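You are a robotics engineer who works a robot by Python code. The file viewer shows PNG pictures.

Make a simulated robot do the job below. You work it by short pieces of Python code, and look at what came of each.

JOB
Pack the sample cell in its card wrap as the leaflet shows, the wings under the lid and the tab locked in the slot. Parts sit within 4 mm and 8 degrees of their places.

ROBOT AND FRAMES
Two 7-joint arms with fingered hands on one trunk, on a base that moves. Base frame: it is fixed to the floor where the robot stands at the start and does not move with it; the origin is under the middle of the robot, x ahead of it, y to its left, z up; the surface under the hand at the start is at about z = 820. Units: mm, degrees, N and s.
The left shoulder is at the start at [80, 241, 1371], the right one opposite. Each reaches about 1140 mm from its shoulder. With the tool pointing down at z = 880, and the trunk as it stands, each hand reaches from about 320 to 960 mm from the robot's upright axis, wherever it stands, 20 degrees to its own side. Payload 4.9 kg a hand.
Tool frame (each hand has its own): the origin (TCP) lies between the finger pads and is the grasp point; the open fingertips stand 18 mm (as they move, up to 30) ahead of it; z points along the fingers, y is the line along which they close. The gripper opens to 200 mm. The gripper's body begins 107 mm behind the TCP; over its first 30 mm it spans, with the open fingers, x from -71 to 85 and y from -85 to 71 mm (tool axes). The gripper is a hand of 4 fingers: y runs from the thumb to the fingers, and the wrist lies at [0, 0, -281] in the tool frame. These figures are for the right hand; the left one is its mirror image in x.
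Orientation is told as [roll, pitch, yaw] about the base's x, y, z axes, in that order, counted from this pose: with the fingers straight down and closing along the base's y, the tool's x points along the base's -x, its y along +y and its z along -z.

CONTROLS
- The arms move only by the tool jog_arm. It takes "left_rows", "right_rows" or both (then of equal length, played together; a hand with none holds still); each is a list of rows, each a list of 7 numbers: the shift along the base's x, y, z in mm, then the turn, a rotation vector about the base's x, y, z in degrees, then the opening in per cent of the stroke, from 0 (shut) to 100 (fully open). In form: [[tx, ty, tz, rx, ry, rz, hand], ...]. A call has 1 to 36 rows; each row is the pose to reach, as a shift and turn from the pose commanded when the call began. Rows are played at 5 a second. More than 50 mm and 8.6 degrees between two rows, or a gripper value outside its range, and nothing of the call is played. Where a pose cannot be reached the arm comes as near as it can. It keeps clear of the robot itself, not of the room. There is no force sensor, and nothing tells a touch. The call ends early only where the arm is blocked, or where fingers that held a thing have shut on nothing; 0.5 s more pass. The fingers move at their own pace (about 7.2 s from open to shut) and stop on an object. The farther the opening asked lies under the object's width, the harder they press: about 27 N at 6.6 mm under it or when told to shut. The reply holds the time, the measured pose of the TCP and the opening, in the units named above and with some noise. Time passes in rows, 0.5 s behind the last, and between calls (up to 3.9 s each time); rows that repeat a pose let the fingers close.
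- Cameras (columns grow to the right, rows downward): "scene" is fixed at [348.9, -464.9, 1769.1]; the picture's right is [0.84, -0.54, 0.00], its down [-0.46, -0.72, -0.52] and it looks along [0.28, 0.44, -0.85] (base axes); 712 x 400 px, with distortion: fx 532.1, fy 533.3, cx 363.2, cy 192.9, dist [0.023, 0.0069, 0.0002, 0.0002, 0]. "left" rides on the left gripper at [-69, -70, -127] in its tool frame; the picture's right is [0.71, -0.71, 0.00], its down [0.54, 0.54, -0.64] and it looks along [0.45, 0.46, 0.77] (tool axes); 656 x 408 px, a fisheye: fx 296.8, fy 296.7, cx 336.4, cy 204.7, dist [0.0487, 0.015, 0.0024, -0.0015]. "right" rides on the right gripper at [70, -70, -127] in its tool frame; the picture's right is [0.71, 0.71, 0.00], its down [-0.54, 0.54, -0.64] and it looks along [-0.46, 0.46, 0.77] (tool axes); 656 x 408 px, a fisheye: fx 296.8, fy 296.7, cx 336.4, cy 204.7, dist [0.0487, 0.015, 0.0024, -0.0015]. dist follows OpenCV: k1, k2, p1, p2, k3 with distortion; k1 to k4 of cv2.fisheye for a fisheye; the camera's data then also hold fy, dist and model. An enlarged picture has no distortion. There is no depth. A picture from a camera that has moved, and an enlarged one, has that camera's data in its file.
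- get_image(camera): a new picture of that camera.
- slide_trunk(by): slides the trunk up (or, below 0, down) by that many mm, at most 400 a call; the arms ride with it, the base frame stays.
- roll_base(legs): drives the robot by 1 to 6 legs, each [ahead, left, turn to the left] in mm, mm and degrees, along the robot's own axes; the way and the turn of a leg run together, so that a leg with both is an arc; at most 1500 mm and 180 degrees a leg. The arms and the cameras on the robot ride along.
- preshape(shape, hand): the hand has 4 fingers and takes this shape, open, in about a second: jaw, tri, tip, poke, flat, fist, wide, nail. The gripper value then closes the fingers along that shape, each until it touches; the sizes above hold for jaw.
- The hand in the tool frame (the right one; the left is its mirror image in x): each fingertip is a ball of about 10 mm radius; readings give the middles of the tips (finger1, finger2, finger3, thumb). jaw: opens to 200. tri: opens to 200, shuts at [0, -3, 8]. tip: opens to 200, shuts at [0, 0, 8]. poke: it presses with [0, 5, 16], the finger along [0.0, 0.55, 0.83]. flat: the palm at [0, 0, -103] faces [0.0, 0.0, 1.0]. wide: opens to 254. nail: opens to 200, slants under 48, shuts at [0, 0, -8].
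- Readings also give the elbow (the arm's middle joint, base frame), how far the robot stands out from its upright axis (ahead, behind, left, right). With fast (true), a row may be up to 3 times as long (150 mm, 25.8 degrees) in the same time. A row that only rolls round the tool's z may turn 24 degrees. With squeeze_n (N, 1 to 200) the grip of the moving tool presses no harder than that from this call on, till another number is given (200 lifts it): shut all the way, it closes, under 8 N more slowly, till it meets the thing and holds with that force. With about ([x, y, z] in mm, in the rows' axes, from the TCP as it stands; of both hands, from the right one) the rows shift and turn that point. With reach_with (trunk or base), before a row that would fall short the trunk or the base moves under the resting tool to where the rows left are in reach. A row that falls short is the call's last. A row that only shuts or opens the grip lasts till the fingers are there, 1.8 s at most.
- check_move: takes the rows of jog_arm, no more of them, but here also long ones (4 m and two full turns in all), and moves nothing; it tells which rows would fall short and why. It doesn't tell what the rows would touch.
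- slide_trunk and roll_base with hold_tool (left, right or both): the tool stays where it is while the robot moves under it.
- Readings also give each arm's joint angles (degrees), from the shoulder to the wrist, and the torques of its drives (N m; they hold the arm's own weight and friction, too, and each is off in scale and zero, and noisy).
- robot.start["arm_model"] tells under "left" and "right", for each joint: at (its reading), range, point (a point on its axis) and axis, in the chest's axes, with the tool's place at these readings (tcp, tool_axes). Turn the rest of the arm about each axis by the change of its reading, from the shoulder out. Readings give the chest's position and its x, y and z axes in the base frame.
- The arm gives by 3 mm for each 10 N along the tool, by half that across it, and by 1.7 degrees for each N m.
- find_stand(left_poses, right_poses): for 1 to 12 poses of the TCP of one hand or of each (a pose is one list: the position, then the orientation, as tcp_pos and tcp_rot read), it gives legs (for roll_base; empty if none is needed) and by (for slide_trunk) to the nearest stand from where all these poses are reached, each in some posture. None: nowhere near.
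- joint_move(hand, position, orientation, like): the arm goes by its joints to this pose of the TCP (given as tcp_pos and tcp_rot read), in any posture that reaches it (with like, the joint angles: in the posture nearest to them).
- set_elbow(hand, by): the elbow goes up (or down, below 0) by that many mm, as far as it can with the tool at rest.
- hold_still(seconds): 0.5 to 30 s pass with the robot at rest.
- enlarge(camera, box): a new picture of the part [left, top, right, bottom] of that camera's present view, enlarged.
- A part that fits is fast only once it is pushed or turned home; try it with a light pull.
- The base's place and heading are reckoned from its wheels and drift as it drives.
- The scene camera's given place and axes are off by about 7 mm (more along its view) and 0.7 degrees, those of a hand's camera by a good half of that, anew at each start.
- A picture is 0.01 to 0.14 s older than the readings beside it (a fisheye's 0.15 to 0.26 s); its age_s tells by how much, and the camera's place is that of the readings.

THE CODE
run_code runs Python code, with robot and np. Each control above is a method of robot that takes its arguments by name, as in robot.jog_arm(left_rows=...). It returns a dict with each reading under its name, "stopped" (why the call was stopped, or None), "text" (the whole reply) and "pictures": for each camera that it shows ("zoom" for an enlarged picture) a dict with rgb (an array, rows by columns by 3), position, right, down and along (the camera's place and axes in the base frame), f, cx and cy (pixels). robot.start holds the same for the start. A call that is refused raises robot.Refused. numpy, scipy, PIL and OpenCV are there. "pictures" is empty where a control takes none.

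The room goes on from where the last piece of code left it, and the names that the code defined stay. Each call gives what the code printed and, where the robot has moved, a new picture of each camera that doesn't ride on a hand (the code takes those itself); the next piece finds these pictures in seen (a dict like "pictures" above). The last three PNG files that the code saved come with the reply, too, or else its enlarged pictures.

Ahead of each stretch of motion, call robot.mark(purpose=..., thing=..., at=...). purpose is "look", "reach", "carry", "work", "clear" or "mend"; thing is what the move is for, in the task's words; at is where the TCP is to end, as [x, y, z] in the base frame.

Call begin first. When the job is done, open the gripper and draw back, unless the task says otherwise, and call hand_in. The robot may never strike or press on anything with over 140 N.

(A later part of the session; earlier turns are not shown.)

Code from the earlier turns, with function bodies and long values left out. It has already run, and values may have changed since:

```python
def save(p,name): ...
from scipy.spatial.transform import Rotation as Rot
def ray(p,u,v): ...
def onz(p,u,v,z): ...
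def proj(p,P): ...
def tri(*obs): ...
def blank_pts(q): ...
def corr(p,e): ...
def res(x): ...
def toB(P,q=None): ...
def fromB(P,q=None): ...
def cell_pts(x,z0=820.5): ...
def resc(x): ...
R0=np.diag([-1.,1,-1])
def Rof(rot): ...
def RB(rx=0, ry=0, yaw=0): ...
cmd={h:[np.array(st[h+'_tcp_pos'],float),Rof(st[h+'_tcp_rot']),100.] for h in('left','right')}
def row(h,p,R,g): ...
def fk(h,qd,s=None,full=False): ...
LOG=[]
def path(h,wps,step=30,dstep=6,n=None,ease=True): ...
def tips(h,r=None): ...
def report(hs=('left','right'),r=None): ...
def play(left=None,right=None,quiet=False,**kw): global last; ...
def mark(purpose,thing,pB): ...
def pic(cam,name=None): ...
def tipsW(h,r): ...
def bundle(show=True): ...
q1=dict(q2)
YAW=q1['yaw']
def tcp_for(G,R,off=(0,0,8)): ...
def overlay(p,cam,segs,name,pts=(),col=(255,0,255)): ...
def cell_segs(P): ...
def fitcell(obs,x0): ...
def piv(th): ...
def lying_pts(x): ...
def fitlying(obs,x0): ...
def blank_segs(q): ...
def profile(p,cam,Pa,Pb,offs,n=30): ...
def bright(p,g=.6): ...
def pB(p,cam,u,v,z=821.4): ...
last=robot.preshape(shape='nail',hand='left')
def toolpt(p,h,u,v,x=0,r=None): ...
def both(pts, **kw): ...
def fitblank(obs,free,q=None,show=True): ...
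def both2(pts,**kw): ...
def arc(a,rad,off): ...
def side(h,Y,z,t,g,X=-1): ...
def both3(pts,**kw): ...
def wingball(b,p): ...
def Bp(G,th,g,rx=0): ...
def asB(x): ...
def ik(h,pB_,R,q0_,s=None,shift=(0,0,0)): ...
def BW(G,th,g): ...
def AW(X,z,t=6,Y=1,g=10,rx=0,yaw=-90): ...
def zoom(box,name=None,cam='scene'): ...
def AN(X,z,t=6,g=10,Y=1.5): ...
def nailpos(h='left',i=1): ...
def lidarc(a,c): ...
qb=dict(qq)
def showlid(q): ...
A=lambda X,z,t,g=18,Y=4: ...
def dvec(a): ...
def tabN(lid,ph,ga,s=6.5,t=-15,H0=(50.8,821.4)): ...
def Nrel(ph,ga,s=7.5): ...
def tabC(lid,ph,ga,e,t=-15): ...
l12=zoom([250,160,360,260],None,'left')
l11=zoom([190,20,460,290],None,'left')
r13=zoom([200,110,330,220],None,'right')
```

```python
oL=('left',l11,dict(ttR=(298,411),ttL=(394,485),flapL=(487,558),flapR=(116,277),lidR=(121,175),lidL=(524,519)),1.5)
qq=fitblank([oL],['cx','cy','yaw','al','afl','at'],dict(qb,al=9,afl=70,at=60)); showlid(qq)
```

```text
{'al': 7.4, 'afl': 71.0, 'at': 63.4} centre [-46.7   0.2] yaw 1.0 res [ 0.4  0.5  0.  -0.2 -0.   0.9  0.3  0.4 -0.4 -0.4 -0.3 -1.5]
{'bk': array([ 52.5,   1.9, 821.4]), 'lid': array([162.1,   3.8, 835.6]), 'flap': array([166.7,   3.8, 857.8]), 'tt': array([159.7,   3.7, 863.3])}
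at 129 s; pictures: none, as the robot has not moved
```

```python
mark('work','lid flap',toB(A(149,837,-2)[0]))
play(left=[A(188,860,-15),A(185,849,-15),A(178,846.3,-14),A(171.5,846.5,-15),A(165,849.3,-17),A(159.5,851,-18),A(152.5,850.7,-18),A(148.5,847,-15),A(148,843,-10),A(149,839.5,-5),A(149.5,837,-2)]); print(tips('left')[[1,3]],nailpos())
l11=zoom([190,40,440,290],None,'left'); save(bright(l11),'l11.png')
```

```text
left B [122.4   3.3 830.1] err [ 0.6 -0.7  2.1] rot [2.1, -0.1, -66.5] w 34.8 
  tips [[-145.8, 0.3, -13.0], [0.1, 24.0, -10.0], [144.2, -0.1, -12.1], [0.5, -28.9, -6.3]] 
  q [-67.4, 59.7, 83.0, 74.1, -59.5, -85.7, 18.1] tq [-1.05, 27.69, -11.95, 3.55, 0.08, -0.06, 0.45] elbow [-272.2  167.7 1147.3]
[[146.    3.5 841. ]
 [ 93.2   3.8 835.3]] [138.9   3.4 829.6]
at 132 s; pictures: scene, l11.png
```

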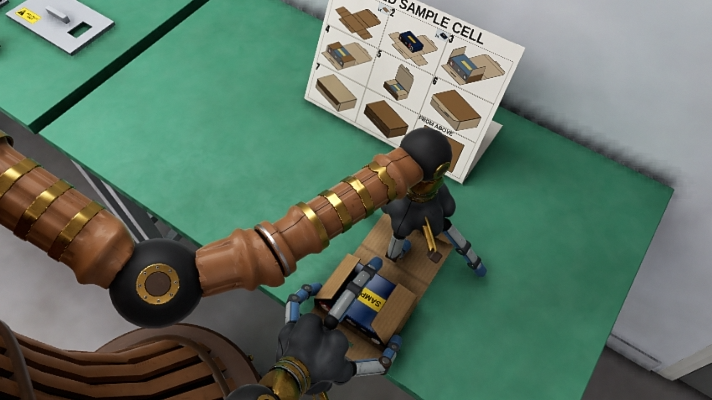

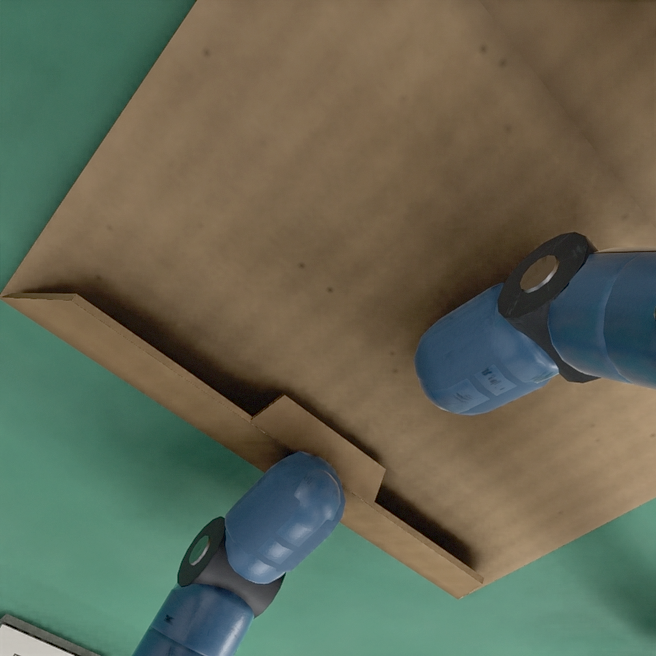

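```python
import re
def play(left=None,right=None,quiet=False,**kw):
    global last
    pl={h:list(p) for h,p in(('left',left),('right',right)) if p}
    n=max(len(p) for p in pl.values())
    for h in pl: pl[h]+=[pl[h][-1]]*(n-len(pl[h]))
    i=0
    while i<n:
        r=robot.jog_arm(**{h+'_rows':[row(h,*x) for x in p[i:i+36]] for h,p in pl.items()},**kw); last=r; LOG.append(r)
        if r['stopped']:
            k=int(re.search(r'row (\d+)',r['stopped']).group(1)) if re.search(r'row (\d+)',r['stopped']) else 1
            for h in pl: cmd[h]=[np.array(r[h+'_tcp_pos'],float),Rof(r[h+'_tcp_rot']),pl[h][i+k-1][2]]
            if 'held thing left' in r['stopped'] and i+k<n: print('note:',r['stopped']); i+=k; continue
            if quiet: print('STOPPED',r['stopped'])
            break
        for h,p in pl.items(): cmd[h]=list(p[i:i+36][-1])
        i+=36
    if not quiet: report(pl.keys())
    return r
mark('reach','lid',toB(A(180,835,14)[0]))
play(left=[A(150,843,-4),A(156,849,-5),A(165,852,-3),A(174,851,1),A(180,847,6),A(182,841,11),A(181,836,14)]); print(tips('left')[[1,3]])
l11=zoom([170,0,480,290],None,'left'); save(bright(l11),'l11.png'); r14=zoom([190,0,520,310],None,'right'); save(bright(r14),'r14.png'); s14=zoom([290,190,490,370],'s14.png')
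```

```text
left B [153.6   2.9 835.2] err [ 1.7 -1.1  0.2] rot [-14.0, -0.1, -66.3] w 36.1 
  tips [[-145.8, 0.3, -13.0], [-0.2, 27.9, -7.4], [144.2, -0.1, -12.1], [0.5, -28.9, -6.3]] 
  q [-50.5, 65.4, 82.7, 54.6, -60.9, -94.4, 19.1] tq [-2.04, 33.5, -11.36, 2.49, 0.09, -0.62, 0.34] elbow [-154.2  177.6 1187.3]
[[182.4   2.8 835.6]
 [127.    3.3 848.3]]
at 133 s; pictures: scene, l11.png, r14.png, s14.png
```

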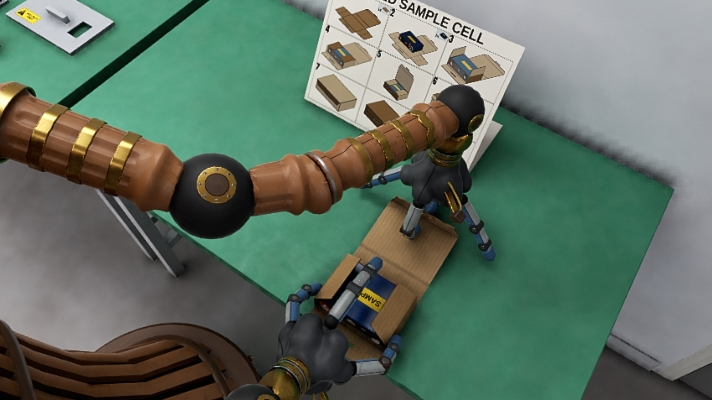

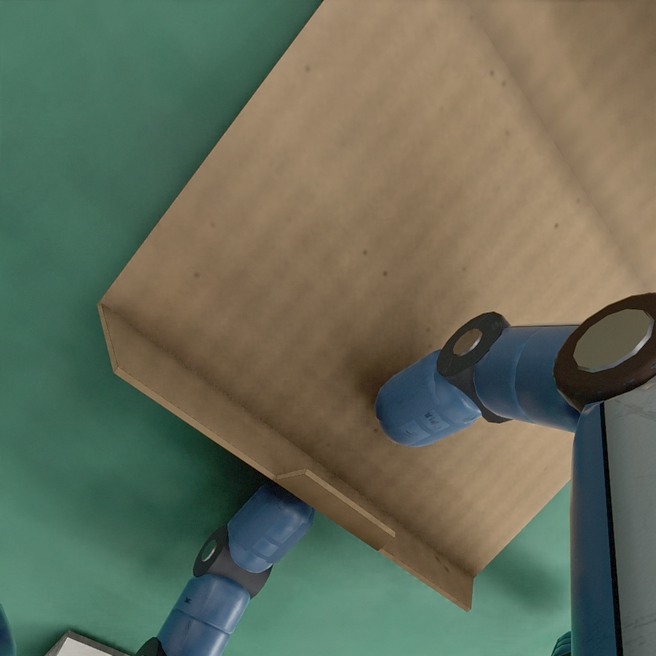

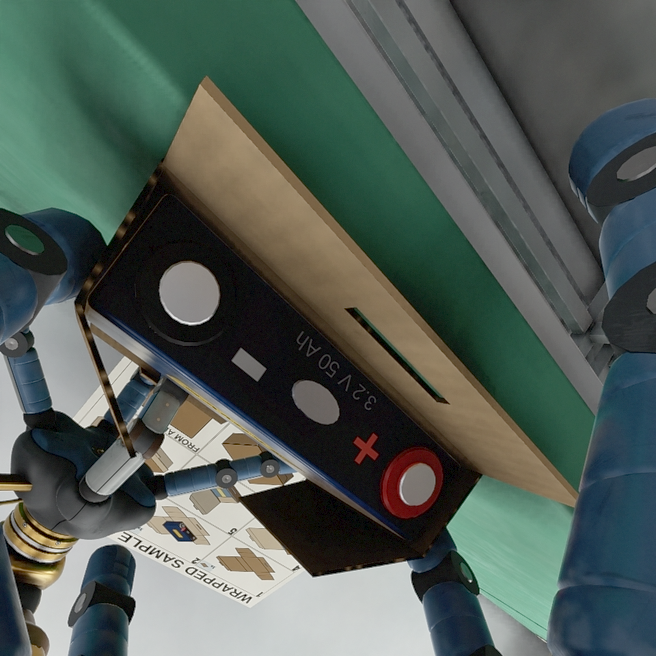

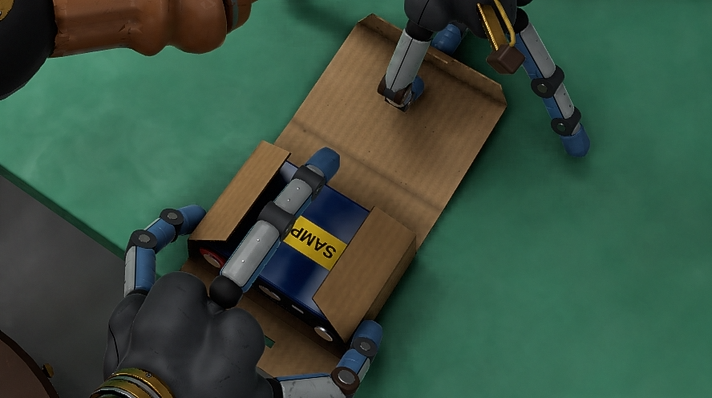

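```python
oL=('left',l11,dict(ttR=(308,469),ttL=(395,533),flapL=(472,607),flapR=(117,368),lidR=(103,304),lidL=(472,576)),1.5)
qq=fitblank([oL],['cx','cy','yaw','al','afl','at'],dict(qb,al=7,afl=85,at=60)); showlid(qq)
qw=fitblank([('right',r14,dict(FR=(200,82),bFR=(165,164),bFL=(479,474),sRF=(84,303),wRF=(136,455),sLF=(420,558),wLF=(314,573),wLB=(239,498),soR=(356,307),soL=(449,403),siL=(436,401),siR=(344,308)),1.5)],['cx','cy','yaw','z','asL','awL','asR','awR'],dict(qb,asL=96,asR=96,awL=45,awR=48))
xc_=fitlying([('right',r14,dict(blk=(189,291),red=(417,485),vent=(316,402),cFRt=(165,192),cBRt=(88,301)),1.5)],[-47,2,840,0,0,0])
overlay(bright(r14),'right',blank_segs(qw)+cell_segs(lying_pts(xc_)),'o1.png'); print(tips('right'))
```

```text
{'al': 7.2, 'afl': 78.2, 'at': 67.7} centre [-48.3   1.4] yaw 1.0 res [-0.6  0.4 -0.2 -0.6 -0.3  0.7  1.6  0.1 -1.3 -0.3  0.7 -0.3]
{'bk': array([ 50.8,   3.2, 821.4]), 'lid': array([160.5,   5.1, 835.3]), 'flap': array([162.3,   5.1, 857.9]), 'tt': array([154.4,   5. , 861.9])}
{'z': 822.7, 'asL': 91.0, 'awL': 48.6, 'asR': 96.6, 'awR': 47.1} centre [-46.5   2.7] yaw 0.3 res [ 1.7  0.8 -1.7  0.   1.1 -0.5 -1.7  2.2  0.2  0.7  0.3 -1.  -0.2 -0.1
  0.7  0.1 -0.2 -1.3  0.3 -0.2 -0.3 -0.6 -0.1 -1.2]
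cell [-46.    2.9 845.7  -0.2  -3.    0.5] res [ 0.3  0.6  0.6 -0.7 -0.6 -0.   1.2  0.5 -1.4 -0.5]
[[-150.2    1.8  758.3]
 [ -80.3   85.7  851.9]
 [ -17.9    2.3  948.7]
 [ -81.   -81.   851.9]]
at 133 s; pictures: o1.png
```

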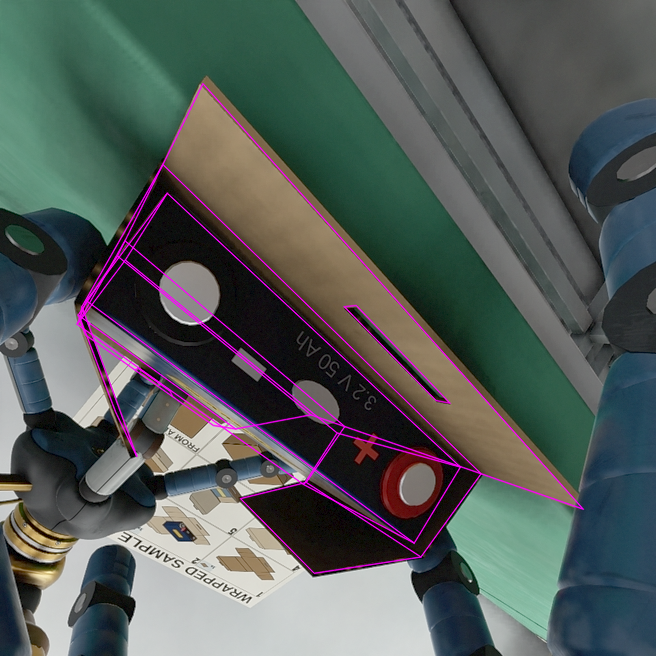

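```python
mark('work','wings',Bp([-81,1,874],57,50)[0])
pl=[BW([-80.8,1.3,850.5],55,77)]+[BW([-80.8,1.3,z],th,r_-10) for r_,z,th in((87,858,55),(86.5,865,55.5),(84,870.5,56),(81.5,873.5,56),(79,875.5,56.5),(76.5,877,57),(74,877.7,57),(71.5,878,57),(69,877.7,57),(66.5,877,57),(64,876,57),(61.5,875,57),(60,874.3,57))]
play(right=pl,squeeze_n=9); print(tips('right'))
r14=zoom([190,0,520,310],None,'right'); save(bright(r14),'r14.png'); s14=zoom([290,190,490,370],'s14.png')
```

```text
right B [-90.    2.8 881.6] err [-2.5  1.5  2.9] rot [-0.1, -57.2, 23.5] w 80.2 
  tips [[121.1, -0.4, 4.3], [-0.9, 50.2, 5.6], [-121.7, 0.0, 3.5], [-0.3, -53.4, 6.3]] 
  q [94.1, 62.4, -145.0, 137.3, -20.0, -43.6, -24.6] tq [0.24, 12.36, 6.34, 10.69, -1.01, 0.01, -0.24] elbow [-654.4 -230.6 1132.5]
[[-152.     2.3  777.5]
 [ -84.8   53.   879.3]
 [ -21.2    2.8  982. ]
 [ -84.6  -50.7  878.5]]
at 137 s; pictures: scene, r14.png, s14.png
```

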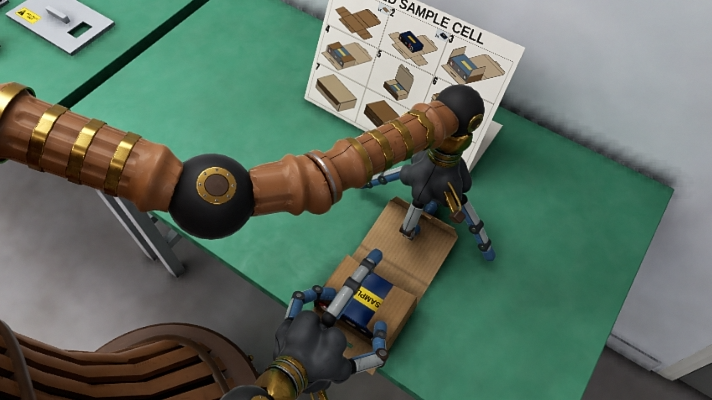

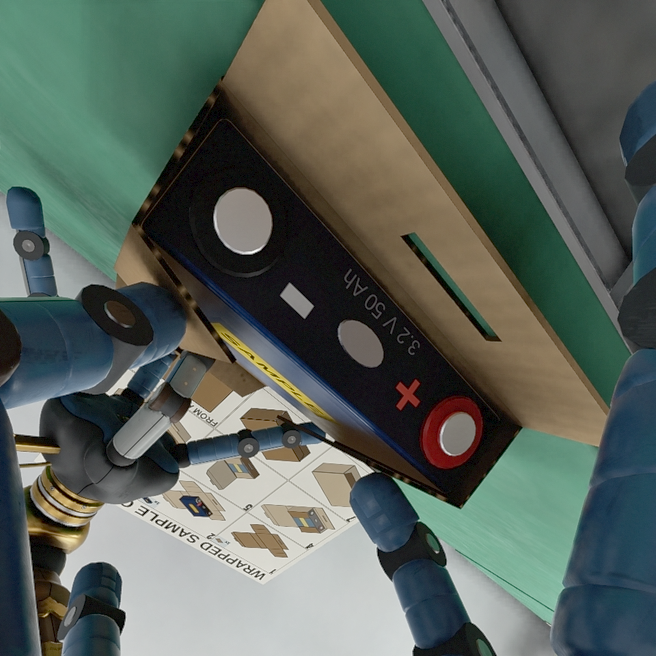

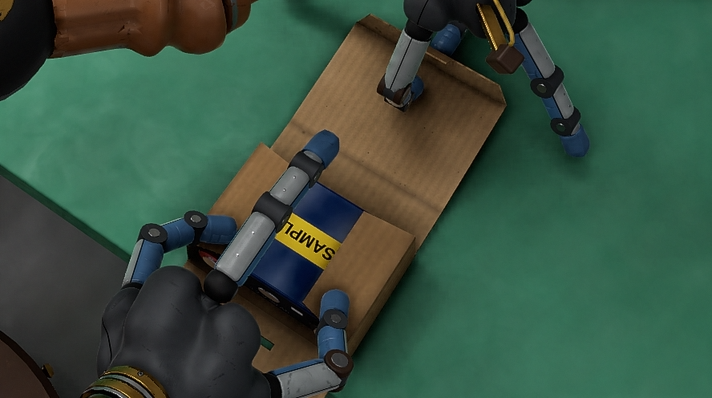

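```python
def lift(a,c,t=14):
    b=np.array([50.8,821.4])+(111.7-c)*dvec(a-1)+[9.7,-2.5]; return A(b[0],b[1],t)
mark('work','back wall and lid',toB(lift(80,16)[0]))
play(left=[A(178,831,14),A(172,830.3,14),A(168.5,830.5,14)]+[lift(a,c) for a,c in((9,3.5),(12,3.5),(16,3.5),(21,4),(26,4.5),(31,5))]); print(tips('left')[[1,3]]); report(['right']); print(tips('right'))
l11=zoom([170,0,480,290],None,'left'); save(bright(l11),'l11.png'); s14=zoom([290,170,490,370],'s14.png')
```

```text
left B [124.8   2.9 872.6] err [ 1.  -1.1  1.3] rot [-13.9, -0.2, -66.3] w 36.0 
  tips [[-145.8, 0.3, -13.0], [-0.2, 27.9, -7.4], [144.2, -0.1, -12.1], [0.5, -28.9, -6.3]] 
  q [-56.6, 66.4, 83.3, 64.3, -61.7, -98.6, 16.6] tq [-1.56, 32.73, -12.03, 3.32, -0.07, -0.6, 0.39] elbow [-193.3  163.4 1197.4]
[[153.7   2.8 873.1]
 [ 98.3   3.4 885.7]]
right B [-90.2   2.9 881.9] err [-2.7  1.6  3.2] rot [-0.1, -57.3, 23.5] w 98.7 
  tips [[144.0, 0.7, -11.4], [-1.3, 58.0, 7.2], [-142.1, 0.0, -9.9], [0.6, -58.3, 7.6]] 
  q [94.1, 62.4, -145.0, 137.2, -20.0, -43.5, -24.6] tq [0.29, 13.01, 6.65, 10.9, -0.94, -0.05, -0.23] elbow [-654.4 -230.6 1132.5]
[[-177.6    3.6  766.9]
 [ -83.4   60.9  879. ]
 [ -21.7    3.  1006.8]
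 [ -84.2  -55.4  877.3]]
at 139 s; pictures: scene, l11.png, s14.png
```

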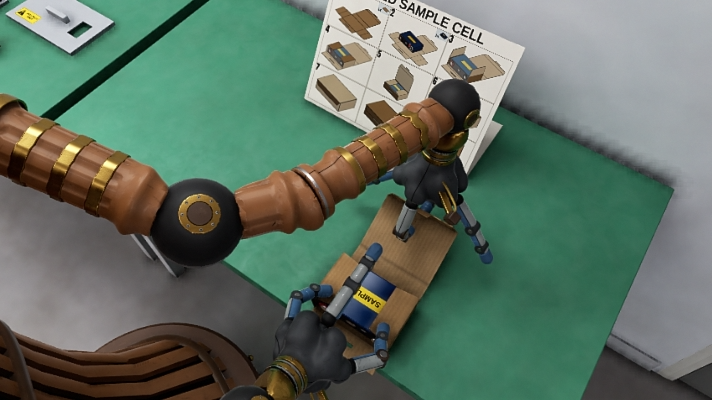

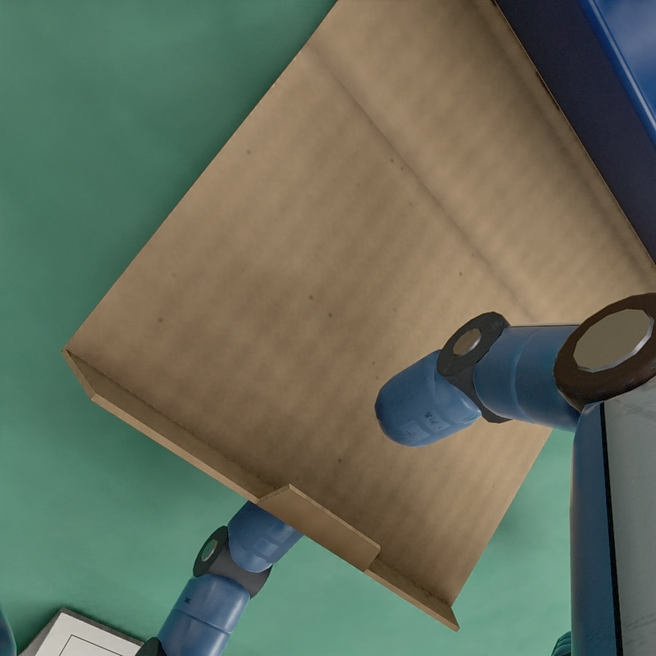

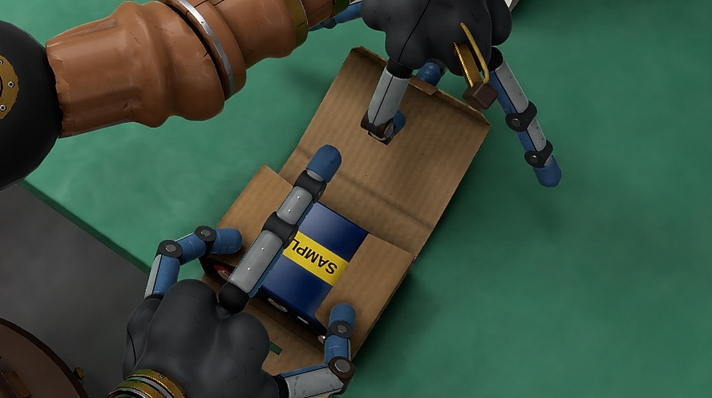

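```python
play(left=[lift(a,c,t) for a,c,t in((35,6,14),(41,9,14),(48,13,14),(55,17,13),(62,21,12),(68,25,10),(72,28,9))]); print(tips('left')[[1,3]])
l11=zoom([130,0,500,330],None,'left'); save(bright(l11),'l11.png'); s14=zoom([290,170,490,370],'s14.png'); R15=pic('right','R15.png')
```

```text
left B [ 59.9   3.4 895.7] err [ 1.1 -0.6  1.2] rot [-9.1, 0.0, -66.1] w 36.0 
  tips [[-145.8, 0.3, -13.0], [-0.2, 27.9, -7.4], [144.2, -0.1, -12.1], [0.5, -28.9, -6.3]] 
  q [-69.8, 65.0, 84.1, 80.2, -61.7, -99.8, 15.3] tq [-1.34, 28.45, -13.74, 2.04, 0.15, -0.85, 0.42] elbow [-291.   148.3 1186.5]
[[ 88.6   3.4 898.6]
 [ 32.4   3.7 906.5]]
at 141 s; pictures: scene, l11.png, s14.png, R15.png
```

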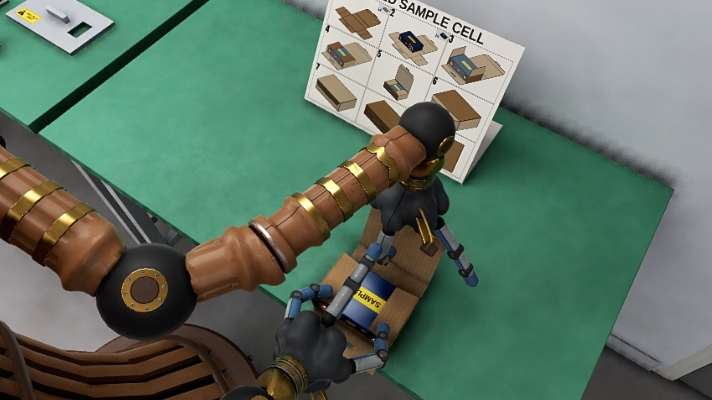

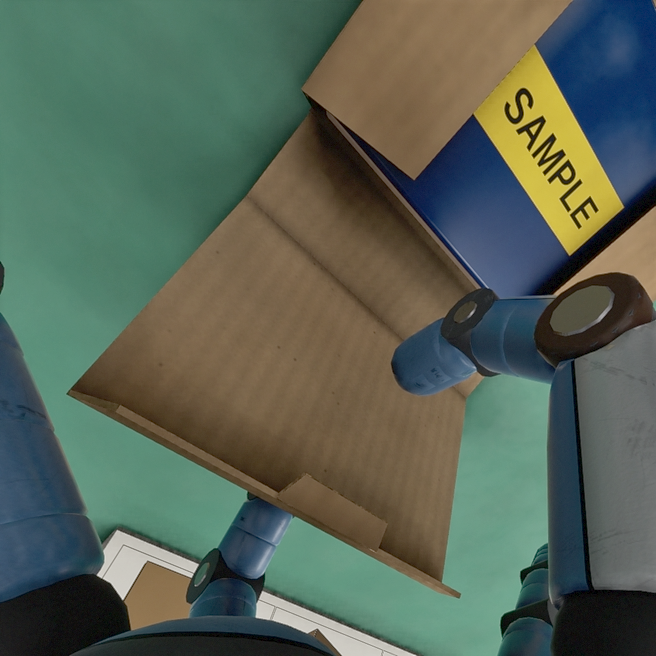

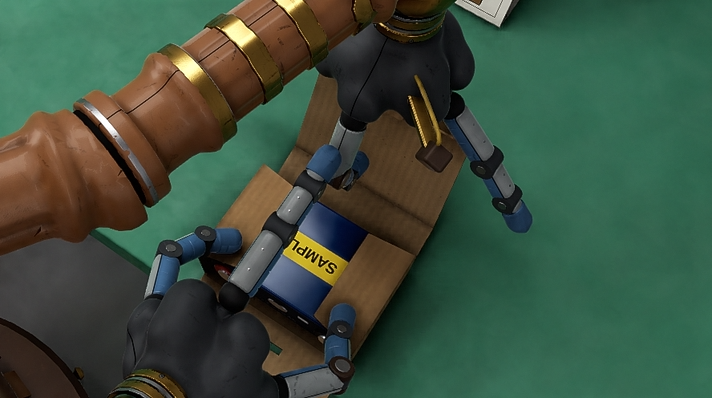

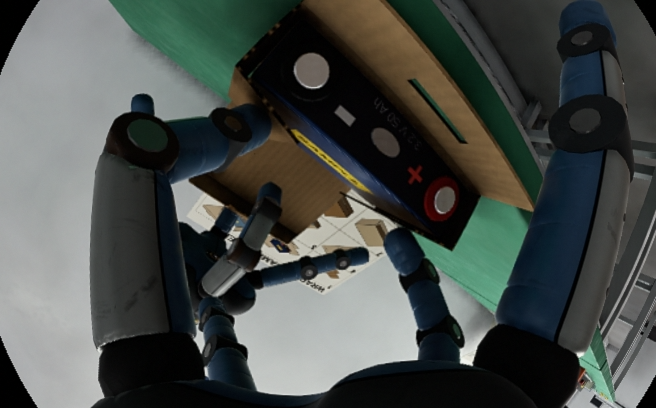

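```python
oL=('left',l11,dict(ttR=(305,472),ttL=(388,523),flapL=(460,595),flapR=(121,405),lidR=(72,391),lidL=(443,582),bkR=(249,194),bkL=(467,400)),1.5)
qq=fitblank([oL],['cx','cy','yaw','ab','al','afl','at'],dict(qb,ab=15,al=50,afl=78,at=68)); showlid(qq)
P=blank_pts(qq); v=(tips('left')[1]-toB((P['bkL']+P['bkR'])/2))[[0,2]]; a=qq['ab']+qq['al']; print('s',v@dvec(a),'n',v@dvec(a-90))
def hand_spheres(h,p,R,g,shape='nail'):
    sx=1 if h=='right' else -1; S=[]
    def chain(u,pts):
        pts=[np.array([u[0]*r_,u[1]*r_,z]) for r_,z in pts]
        for i in range(len(pts)-1):
            for t in np.linspace(0,1,7): S.append([*(pts[i]*(1-t)+pts[i+1]*t),[14,13,11][i]*(1-t)+[14,12,10.5][i]*t])
    r_=g+10
    pinch=[(56,-112),(66+r_*.25,-50),(r_+25,-17),(r_,-8)] if g<=26 else [(56,-112),(70+r_*.27,-55),(r_+14-r_*.15,-16),(r_,8)]
    spare=[(56,-112),(99,-65),(128,-33),(146,-13)]; curl=POKE
    for u,c_ in zip(((1,0),(0,1),(-1,0),(0,-1)),(spare,pinch,spare,pinch) if shape=='nail' else (curl,curl,curl,[(56,-112),(45,-48),(15,-14),(0,8)])): chain(u,c_)
    for z in(-125,-145):
        for an in range(0,360,30): S.append([45*np.cos(np.radians(an)),45*np.sin(np.radians(an)),z,23])
    S+=[[0,0,z,42] for z in(-145,-180,-215,-250)]+[[0,0,-281,60]]+[[sx*70,-70,-130,18],[sx*50,-50,-155,10]]
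    S=np.array(S,float); A_=R.as_matrix()@R0
    return np.c_[[toB(p+A_@s) for s in S[:,:3]],S[:,3]]
POKE=[(56,-112),(90,-58),(55,-36),(34,-52)]
def gap(S1,S2):
    D=np.linalg.norm(S1[:,None,:3]-S2[None,:,:3],axis=2)-S1[:,None,3]-S2[None,:,3]; i,j=np.unravel_index(D.argmin(),D.shape); return round(D.min(),1),S1[i,:3]
def lidpose(b,a,Y,t,rx,g,s=86,n=13):
    B_=np.array([5,821.4])+45.9*dvec(b)+s*dvec(a)+n*dvec(a-90); return AW(B_[0],B_[1],t,Y,g,rx)
SB=hand_spheres('right',np.array(last['right_tcp_pos']),Rof(last['right_tcp_rot']),50)
seqL=[(22,74,12,11,-3,18),(30,81,22,13,-7,18),(39,89,32,15,-11,18),(48,98,40,17,-15,18),(58,107,45,18,-18,18),(68,116,47,19,-20,18),(77,124,47,20,-21,18),(85,131,47,20,-22,18),(91,137,47,20,-22,18),(93,142,47,20,-22,18)]
for s in seqL:
    x=lidpose(*s); SA=hand_spheres('left',*x); Pq=blank_pts(dict(qq,ab=s[0],al=s[1]-s[0])); hook=np.array([[*toB(Pq[k+'L']*t+Pq[k+'R']*(1-t)),2] for k in('lid','flap','tt') for t in np.linspace(0,1,25)])
    print(s[:2],'A-B',gap(SA,SB),'hook-innerA',gap(SA[63:84],hook)[0],'hook-B',gap(SB,hook)[0])
print(robot.check_move(left_rows=[row('left',*lidpose(*s)) for s in seqL])['text'])
```

```text
{'ab': 16.5, 'al': 45.2, 'afl': 73.6, 'at': 68.3} centre [-53.4   1.7] yaw 1.2 res [ 1.1  1.1 -0.8 -0.9  1.  -1.2  0.1  1.2  0.5 -1.7 -1.7  3.  -1.2  0.1
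  0.2 -2.2]
{'bk': array([ 43.9,   3.7, 834.5]), 'lid': array([ 96.3,   4.8, 931.8]), 'flap': array([ 80.2,   4.5, 947.7]), 'tt': array([ 72. ,   4.3, 944.2])}
s 77.67601928481244 n 9.037893445595564
(22, 74) A-B (np.float64(6.5), array([  2.1,  15.7, 997.3])) hook-innerA 16.8 hook-B 78.7
(30, 81) A-B (np.float64(6.1), array([-12.9,  29.7, 999.9])) hook-innerA 9.4 hook-B 62.9
(39, 89) A-B (np.float64(15.6), array([ -31.6,   42.4, 1001.8])) hook-innerA 6.7 hook-B 45.8
(48, 98) A-B (np.float64(24.8), array([-44.7,  51.5, 998.4])) hook-innerA 0.7 hook-B 33.5
(58, 107) A-B (np.float64(28.2), array([  14.1,  -21.3, 1041.3])) hook-innerA -6.6 hook-B 31.2
(68, 116) A-B (np.float64(17.0), array([  -4.4,  -16. , 1044.2])) hook-innerA -6.8 hook-B 32.1
(77, 124) A-B (np.float64(11.2), array([ -20.9,  -14.3, 1043. ])) hook-innerA -0.0 hook-B 34.3
(85, 131) A-B (np.float64(9.2), array([ -36.3,  -12.6, 1039.9])) hook-innerA 5.6 hook-B 36.1
(91, 137) A-B (np.float64(5.5), array([ -48.5,  -12.6, 1034.8])) hook-innerA 10.3 hook-B 22.4
(93, 142) A-B (np.float64(1.7), array([ -53.7,   -3.1, 1033.9])) hook-innerA 11.1 hook-B 11.5
every row is in reach
left fingertips at the last pose, as now bent (base frame): [[551.0, -256.0, 999.0], [512.0, -129.0, 932.0], [426.0, -18.0, 891.0], [462.0, -148.0, 949.0]]
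at 141 s; pictures: scene
```

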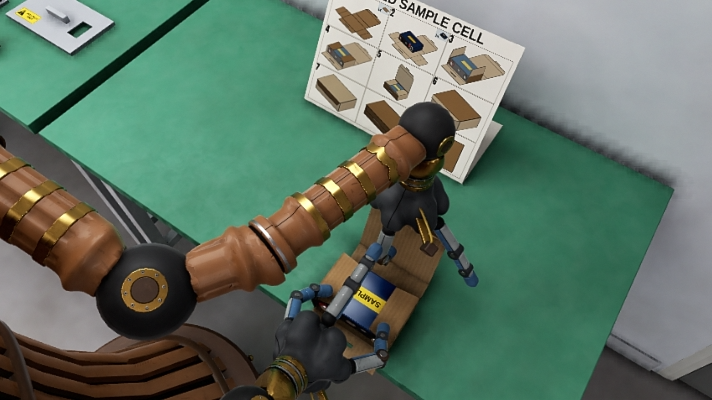

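```python
RzB=Rot.from_euler('z',-YAW,degrees=True).as_matrix(); cB=np.array([q1['cx'],q1['cy'],0])
_hs={}
def HS(h,p,R,g,shape='nail'):
    k=(h,round(g),shape)
    if k not in _hs:
        S=hand_spheres(h,cB,Rot.from_euler('z',YAW,degrees=True),g,shape); _hs[k]=S
    S=_hs[k]; return np.c_[(RzB@(p-cB))+S[:,:3]@(RzB@R.as_matrix()).T,S[:,3]]
def lidpose(b,a,Y,t,rx,yaw=-90,g=20,s=94,n=12.5):
    B_=np.array([5,821.4])+45.9*dvec(b)+s*dvec(a)+n*dvec(a-90); return AW(B_[0],B_[1],t,Y,g,rx,yaw)
qh=dict(qb,afl=78,at=68)
def hookpts(b,a):
    Pq=blank_pts(dict(qh,ab=b,al=a-b)); return np.array([[*toB(Pq[k+'L']*t+Pq[k+'R']*(1-t)),2] for k in('lid','flap','tt') for t in np.linspace(0,1,25)])
import itertools
for b,a in((45,87),(62,114),(73,132),(82,147)):
    out=[]; hk=hookpts(b,a)
    for Y,t,rx,yw in itertools.product((50,62),(0,10,20,30),(-10,-20,-30,-40),(-130,-110,-90,-70)):
        SA=HS('left',*lidpose(b,a,Y,t,rx,yw)); g1=gap(SA,SB)[0]; g2=gap(SA[63:84],hk)[0]; g3=(SA[:,2]-SA[:,3]).min()-820
        out.append((min(g1,g2+15,g3+10),Y,t,rx,yw,g1,g2,round(g3)))
    print(b,a); [print('  ',np.array(o)) for o in sorted(out,reverse=True)[:7]]
```

```text
45 87
   [ 36.6  62.    0.  -40.  -90.   38.5  22.2  27. ]
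   [ 36.6  50.    0.  -40.  -90.   39.3  22.3  27. ]
   [ 34.5  50.    0.  -30.  -90.   34.5  22.3  48. ]
   [ 33.6  62.    0.  -30.  -90.   33.6  22.2  48. ]
   [ 32.6  50.    0.  -20.  -90.   32.6  22.3  71. ]
   [ 31.2  50.   10.  -40.  -90.   49.1  16.2  32. ]
   [ 31.   62.   10.  -40.  -90.   51.1  16.   32. ]
62 114
   [ 31.5  62.   30.  -40.  -70.   31.5  21.   84. ]
   [  31.4   62.    30.   -30.  -130.    31.4   22.6   30. ]
   [ 28.9  50.   30.  -20.  -90.   28.9  14.   93. ]
   [ 28.5  62.   30.  -30.  -90.   29.5  13.5  71. ]
   [ 28.5  50.   30.  -30.  -90.   33.4  13.5  71. ]
   [ 28.1  62.   30.  -40.  -90.   37.2  13.1  50. ]
   [  27.7   62.    30.   -40.  -110.    35.9   12.7   25. ]
73 132
   [  26.7   62.    30.   -30.  -130.    26.7   20.6   20. ]
   [  26.1   62.    20.   -40.  -110.    26.1   13.8   17. ]
   [  25.9   62.    30.   -40.  -110.    30.7   19.5   16. ]
   [  25.9   50.    30.   -40.  -110.    29.5   13.1   16. ]
   [  25.3   50.    30.   -30.  -130.    25.3   13.5   20. ]
   [  22.6   50.    20.   -40.  -110.    25.8    7.6   17. ]
   [  21.7   62.    20.   -40.  -130.    24.    19.    12. ]
82 147
   [  14.4   62.    30.   -30.  -130.    14.4   20.9    5. ]
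   [  10.9   62.    30.   -40.  -110.    13.4   23.2    1. ]
   [  10.9   50.    30.   -40.  -110.    13.1   22.2    1. ]
   [  10.8   50.    30.   -30.  -130.    10.8   14.     5. ]
   [  10.3   50.    30.   -30.  -110.    10.3   23.1   21. ]
   [   9.2   62.    30.   -30.  -110.     9.2   24.1   21. ]
   [  9.   50.   20.  -40.  -90.    9.   28.3  19. ]
at 141 s; pictures: none, as the robot has not moved
```

```python
def AP(X,Y,z,t,rx,yaw=-90,g=40):
    R=RB(rx,t,yaw); return (fromB(tcp_for([X,Y,z],R,(0,g+10,np.interp(g,[24,33],[-8,8])))),R,g)
def lidpose(b,a,Y,t,rx,yaw=-90,g=40,s=90,n=12):
    B_=np.array([5,821.4])+45.9*dvec(b)+s*dvec(a)+n*dvec(a-90); return AP(B_[0],Y,B_[1],t,rx,yaw,g)
for b,a in((30,68),(48,88),(65,114),(77,132),(86,146)):
    out=[]; hk=hookpts(b,a)
    for Y,t,rx,yw in itertools.product((45,58),(10,20,30),(-10,-20,-30,-37),(-120,-105,-90,-75)):
        SA=HS('left',*lidpose(b,a,Y,t,rx,yw)); g1=gap(SA,SB)[0]; g2=gap(SA[63:84],hk)[0]; g3=(SA[:,2]-SA[:,3]).min()-820
        out.append((min(g1,g2+15,g3+10),Y,t,rx,yw,g1,g2,round(g3)))
    print(b,a); [print('  ',np.array(o)) for o in sorted(out,reverse=True)[:5]]
```

```text
30 68
   [  64.5   45.    30.   -10.  -105.    64.5   49.8   90. ]
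   [ 63.2  58.   20.  -30.  -90.   63.2  58.2  55. ]
   [  62.3   45.    30.   -20.  -105.    62.3   50.8   65. ]
   [ 62.1  58.   30.  -30.  -90.   62.1  52.5  63. ]
   [ 57.5  58.   30.  -20.  -90.   57.5  52.5  87. ]
48 88
   [  51.6   45.    30.   -37.  -105.    51.6   43.7   45. ]
   [ 51.2  58.   30.  -37.  -90.   51.2  44.8  68. ]
   [ 50.2  58.   20.  -37.  -90.   50.2  48.1  60. ]
   [  49.4   58.    30.   -37.  -105.    49.4   48.3   45. ]
   [ 48.2  58.   30.  -30.  -90.   48.2  44.8  84. ]
65 114
   [  46.1   58.    30.   -37.  -105.    46.1   45.2   50. ]
   [  45.7   45.    30.   -37.  -105.    45.7   40.2   50. ]
   [ 44.1  58.   30.  -37.  -90.   44.1  46.4  73. ]
   [  43.3   58.    30.   -30.  -120.    43.3   48.9   49. ]
   [  43.    58.    30.   -37.  -120.    50.    48.9   33. ]
77 132
   [  35.9   45.    30.   -30.  -105.    35.9   47.4   58. ]
   [  35.1   58.    30.   -30.  -105.    35.1   51.7   58. ]
   [  34.2   58.    30.   -37.  -105.    34.2   50.7   41. ]
   [ 34.   58.   30.  -37.  -90.   34.   55.1  64. ]
   [  32.3   45.    30.   -37.  -105.    32.3   46.2   41. ]
86 146
   [  20.4   58.    30.   -20.  -120.    20.4   56.8   50. ]
   [  17.7   45.    30.   -10.  -120.    17.7   52.9   75. ]
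   [  17.6   58.    30.   -20.  -105.    17.6   60.6   69. ]
   [  17.4   45.    30.   -20.  -105.    17.4   58.3   69. ]
   [  17.1   45.    30.   -10.  -105.    17.1   60.9   95. ]
at 141 s; pictures: none, as the robot has not moved
```

```python
seqL=[(18,62,7,13,-2,-91,20,79),(20,63,13,17,-5,-93,23,80.5),(22,64,21,21,-9,-95,26,82),(25,66,30,25,-13,-97,29,84),(28,68,38,28,-17,-99,32,86),(31,71,45,30,-21,-101,35,88),(35,75,50,30,-24,-103,37,90),(40,80,53,30,-26,-105,37,91),(46,87,54,30,-27,-105,37,92),(52,95,54,30,-27,-105,37,93),(58,103,54,30,-27,-105,37,93.5),(64,112,54,30,-27,-105,37,94),(70,121,54,30,-27,-105,37,94)]
pl=[lidpose(*s) for s in seqL]
gs=[(gap(HS('left',*x),SB)[0],gap(HS('left',*x)[63:84],hookpts(*s[:2]))[0]) for x,s in zip(pl,seqL)]; print(np.array(gs).T)
r=robot.check_move(left_rows=[row('left',*x) for x in pl+[lidpose(86,146,54,30,-22,-108,37,92)]]); print(r['text'].split('\n')[0])
if r['text'].startswith('every') and np.min(gs)>5:
    mark('work','back wall and lid',toB(lidpose(86,146,54,30,-22,-108,37,92)[0]))
    play(left=pl); print(tips('left'))
    L16=pic('left','L16.png'); s14=zoom([270,150,490,370],'s14.png'); R15=pic('right','R15.png')
```

```text
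[[23.2 24.2 29.2 41.4 56.9 65.5 59.1 50.7 46.3 42.8 41.1 40.8 40.3]
 [35.8 34.2 32.6 38.5 38.3 40.4 43.2 42.2 40.1 38.6 38.6 40.4 43.4]]
every row is in reach
left B [-54.2  73.2 977.2] err [ 0.2 -0.5  3.2] rot [-24.6, -33.0, -73.8] w 73.2 
  tips [[-145.8, 0.3, -13.0], [0.9, 44.8, 7.7], [144.2, -0.1, -12.1], [0.2, -46.6, 7.3]] 
  q [-67.8, 93.7, 117.5, 111.1, -68.6, -101.0, -37.4] tq [-1.99, 24.56, -12.28, -2.73, 0.06, -1.38, 0.59] elbow [-278.   111.5 1381.9]
[[ -63.2  -42.5 1066.4]
 [ -18.7   55.4  955.2]
 [ -33.3  198.5  907.9]
 [ -98.4   86.   987.8]]
at 144 s; pictures: scene, L16.png, s14.png, R15.png
```

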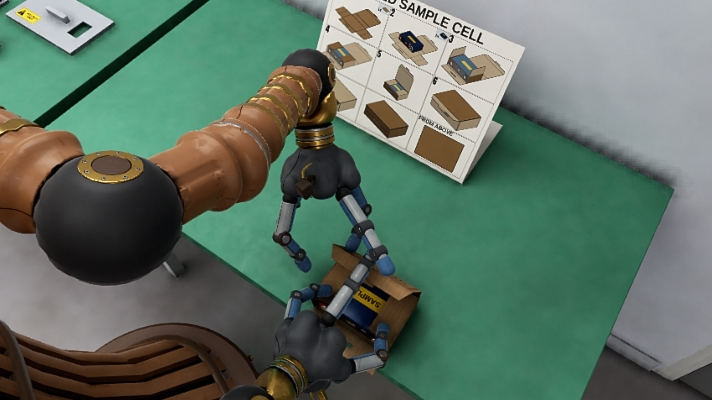

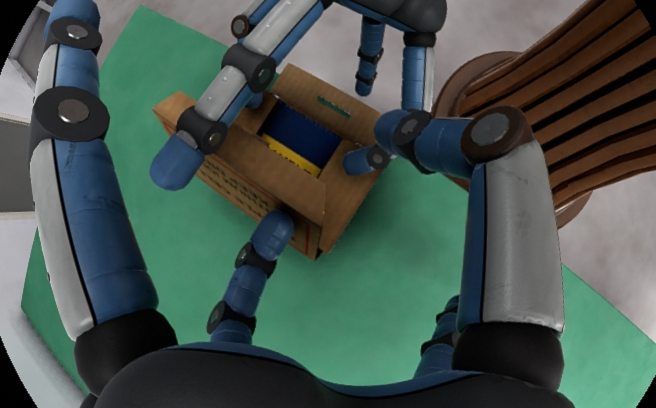

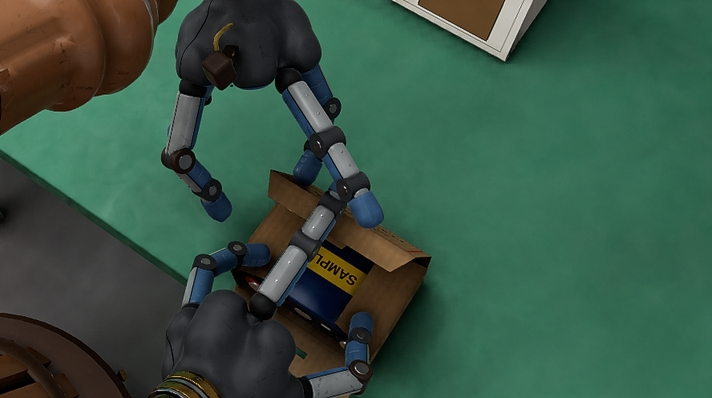

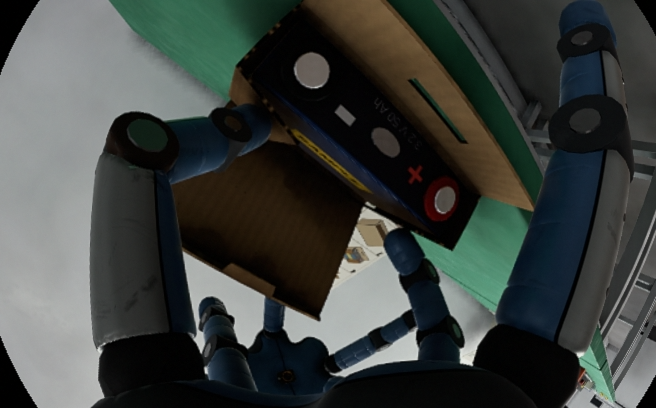

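```python
l16=zoom([140,50,410,280],None,'left'); save(bright(l16),'l16.png'); r16=zoom([150,20,480,340],None,'right'); save(bright(r16,.5),'r16.png')
qq=fitblank([('left',L16,dict(lidL=(323,222),lidR=(152,107),flapR=(182,90),bkL=(314,261)),1),('scene',s14,dict(lidL=(270,170),lidR=(431,257),flapL=(268,197),flapR=(390,272)),1.5),('right',R15,dict(lidL=(320,321)),1)],['ab','al','afl'],dict(qh,ab=70,al=50)); showlid(qq)
P=blank_pts(qq); v=(tips('left')[1]-toB((P['bkL']+P['bkR'])/2))[[0,2]]; a=qq['ab']+qq['al']; print('s',v@dvec(a),'n',v@dvec(a-90))
```

```text
{'ab': 80.7, 'al': 35.5, 'afl': 90.4} centre [-48.2   1.1] yaw 0.6 res [ -0.6   3.4  -2.9  -3.1  -0.9   0.6  -0.1   0.5  -0.7   0.3 -11.5   1.8
  -0.4   1.   -0.7   1.9  -1.4  -3.3]
{'bk': array([ 12.4,   1.7, 866.7]), 'lid': array([-36.4,   1.3, 965.9]), 'flap': array([-56.7,   1.1, 955.8]), 'tt': array([-56. ,   1.1, 946.9])}
s 93.1048946514695 n 11.230355682403745
at 144 s; pictures: l16.png, r16.png
```

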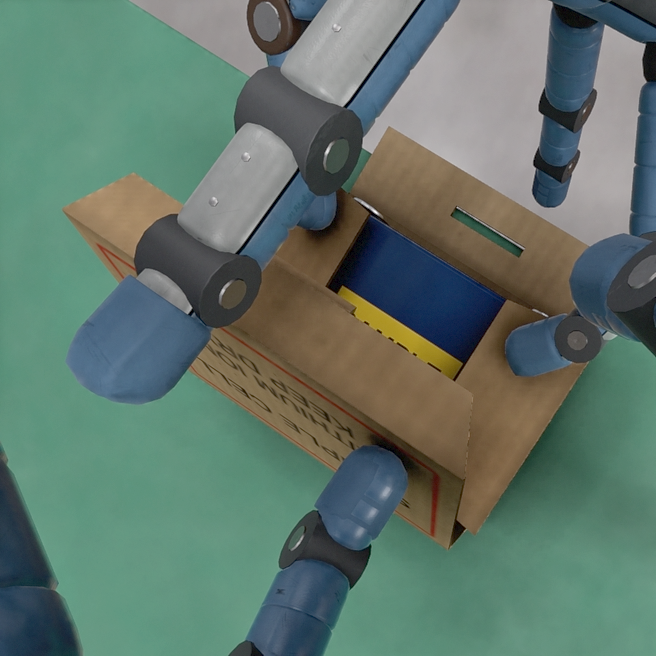

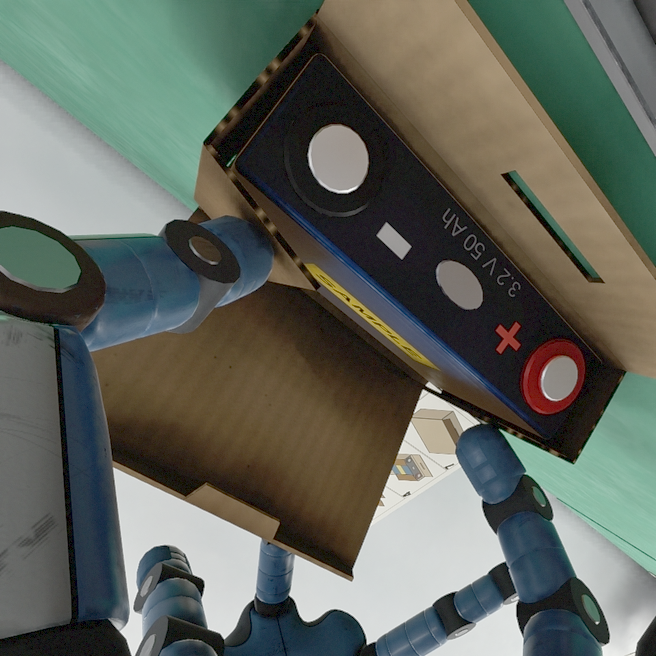

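```python
seqL=[(84,121,54,30,-27,-105,37,91.5),(87,127,54,30,-26,-106,37,90),(89,133,54,30,-25,-108,37,88.5),(90,138,54,30,-23,-111,37,87.5),(90,142,54,30,-22,-114,37,86.5),(90,145,54,30,-21,-116,37,86)]
pl=[lidpose(*s) for s in seqL]
print(np.array([(gap(HS('left',*x),SB)[0],gap(SB,hookpts(*s[:2]))[0]) for x,s in zip(pl,seqL)]).T)
cr=tuple(cmd['right'][:2])
play(left=pl,right=[(*cr,47.5),(*cr,45),(*cr,43.5)]); print(tips('left'),tips('right'))
L16=pic('left'); l16=zoom([140,50,430,300],None,'left'); save(bright(l16),'l16.png'); r16=zoom([150,20,480,340],None,'right'); save(bright(r16,.5),'r16.png'); s14=zoom([270,180,490,380],'s14.png')
```

```text
[[41.1 37.  32.1 25.5 20.3 16.7]
 [31.1 35.1 32.7 22.1 14.   8. ]]
left B [-93.6  79.5 948.2] err [-0.4 -0.4  1.7] rot [-20.0, -31.5, -86.5] w 73.8 
  tips [[-145.8, 0.3, -13.0], [-0.3, 46.6, 7.9], [144.2, -0.1, -12.1], [0.2, -46.6, 7.3]] 
  q [-73.3, 90.5, 117.3, 111.9, -68.6, -99.8, -44.5] tq [-1.18, 25.55, -13.37, -1.75, -0.16, -1.25, 0.63] elbow [-324.8  110.3 1356.5]
right B [-90.3   2.9 881.4] err [-2.8  1.6  2.7] rot [-0.1, -57.3, 23.5] w 84.3 
  tips [[139.6, -0.1, -7.7], [-1.0, 51.3, 7.9], [-137.4, 0.3, -6.1], [0.5, -51.5, 7.6]] 
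  q [94.1, 62.2, -145.1, 136.8, -20.2, -43.3, -24.6] tq [0.23, 12.74, 6.62, 10.41, -0.96, 0.09, -0.23] elbow [-651.3 -230.7 1135. ]
[[-129.4  -33.  1034.7]
 [ -59.2   53.8  928.4]
 [ -45.7  199.3  882.6]
 [-135.4   99.9  955.8]] [[-172.2    2.7  768.1]
 [ -83.1   54.2  877.9]
 [ -21.2    3.2 1000.3]
 [ -84.2  -48.6  876.9]]
at 146 s; pictures: scene, l16.png, r16.png, s14.png
```

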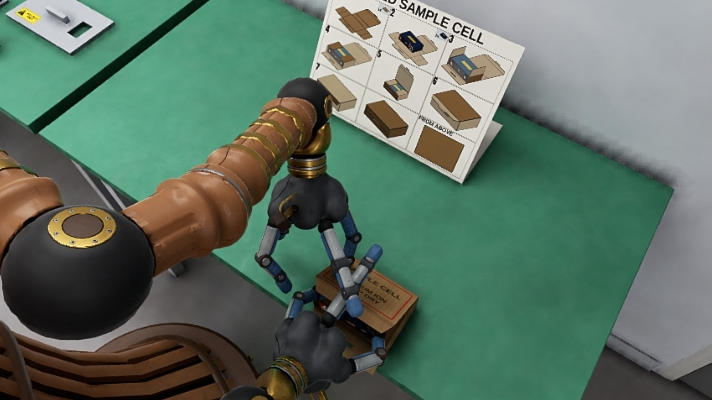

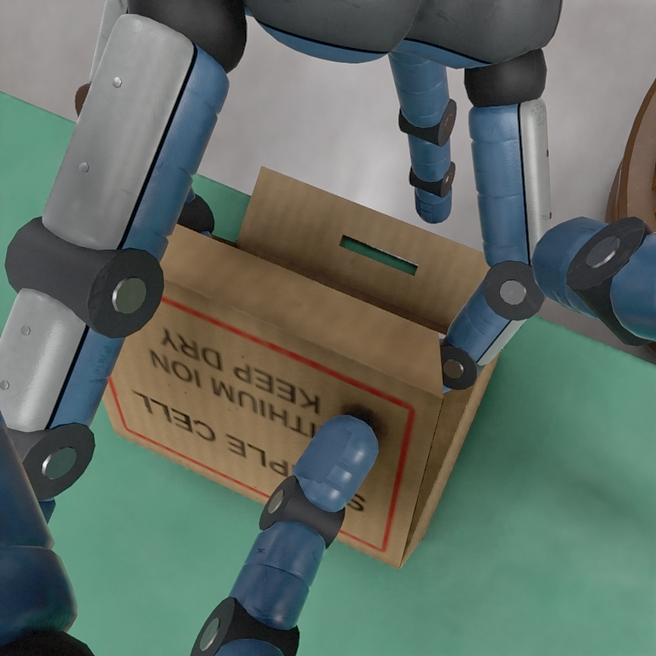

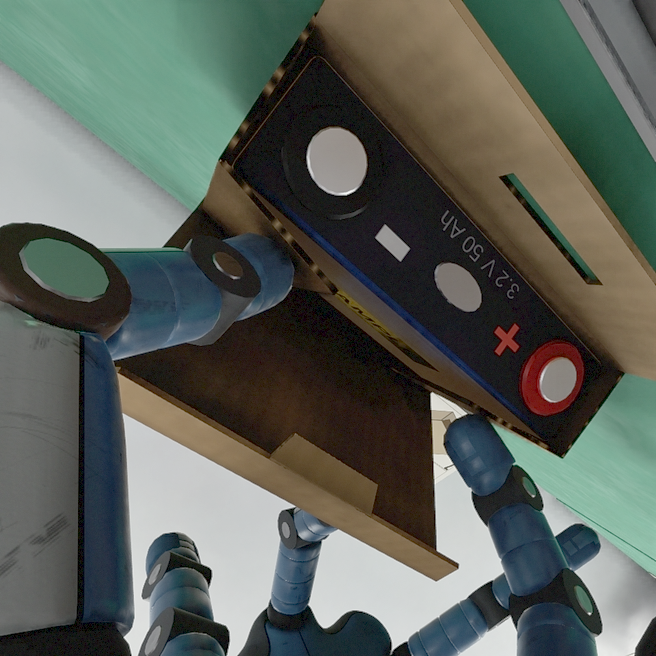

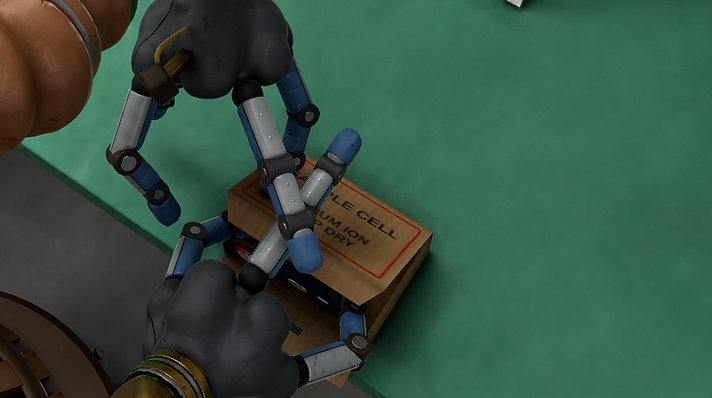

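```python
def BF(X,Y,z,th=50,g=50,yw=0):
    R=Rot.from_euler('z',yw,degrees=True)*RB(0,-th); return (fromB(tcp_for([X,Y,z],R,(0,g+10,8))),R,g)
g0=43.5
wp=[BF(-83,54.8,878,57,g0),BF(-95,54.8,879,57,g0),BF(-112,54,877,56,g0),BF(-130,42,868,54,45),BF(-145,5,856,51,48),BF(-157,-30,842,48,50),BF(-162,-42,826,47,50)]
fut=[BF(-160,-42,808,47),BF(-144,-42,806,47),BF(-140,-42,833,47),BF(-113,-42,851,47),BF(-130,-42,850,47)]
r=robot.check_move(right_rows=[row('right',*x) for x in wp+fut]); print(r['text'].split('\n')[0])
SA=HS('left',*cmd['left']); print([gap(HS('right',*x),SA)[0] for x in wp+fut],[gap(HS('right',*x),hookpts(90,145))[0] for x in wp+fut])
for yw in(-10,-20):
    w2=wp[:3]+[BF(-130,42,868,54,45,yw/3),BF(-145,0,856,51,48,yw*.7),BF(-157,-30,842,48,50,yw),BF(-162,-42,826,47,50,yw),BF(-160,-42,808,47,50,yw),BF(-113,-42,851,47,50,yw)]
    print(yw,robot.check_move(right_rows=[row('right',*x) for x in w2])['text'].split('\n')[0])
```

```text
right hand would fall short: row 3, 4 (row 3: joint 1, 3 at its end (1 is at the shoulder); short by 8.0 mm and 0.0 degrees; another posture of the arm reaches the last pose; with reach_with the robot looks for a place from which the rows are in reach)
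[np.float64(17.3), np.float64(15.1), np.float64(15.6), np.float64(21.5), np.float64(34.2), np.float64(66.3), np.float64(86.7), np.float64(100.7), np.float64(101.4), np.float64(80.0), np.float64(61.5), np.float64(68.0)] [np.float64(6.4), np.float64(12.4), np.float64(24.3), np.float64(41.8), np.float64(37.8), np.float64(23.6), np.float64(17.5), np.float64(12.6), np.float64(11.5), np.float64(20.7), np.float64(34.5), np.float64(33.9)]
-10 right hand would fall short: row 3, 4, 5 (row 3: joint 1, 3 at its end (1 is at the shoulder); short by 8.0 mm and 0.0 degrees; another posture of the arm reaches the last pose; with reach_with the robot looks for a place from which the rows are in reach)
-20 right hand would fall short: row 3, 4, 5, 6, 7, 8 (row 3: joint 1, 3 at its end (1 is at the shoulder); short by 8.0 mm and 0.0 degrees; another posture of the arm reaches the last pose; with reach_with the robot looks for a place from which the rows are in reach)
at 146 s; pictures: scene
```

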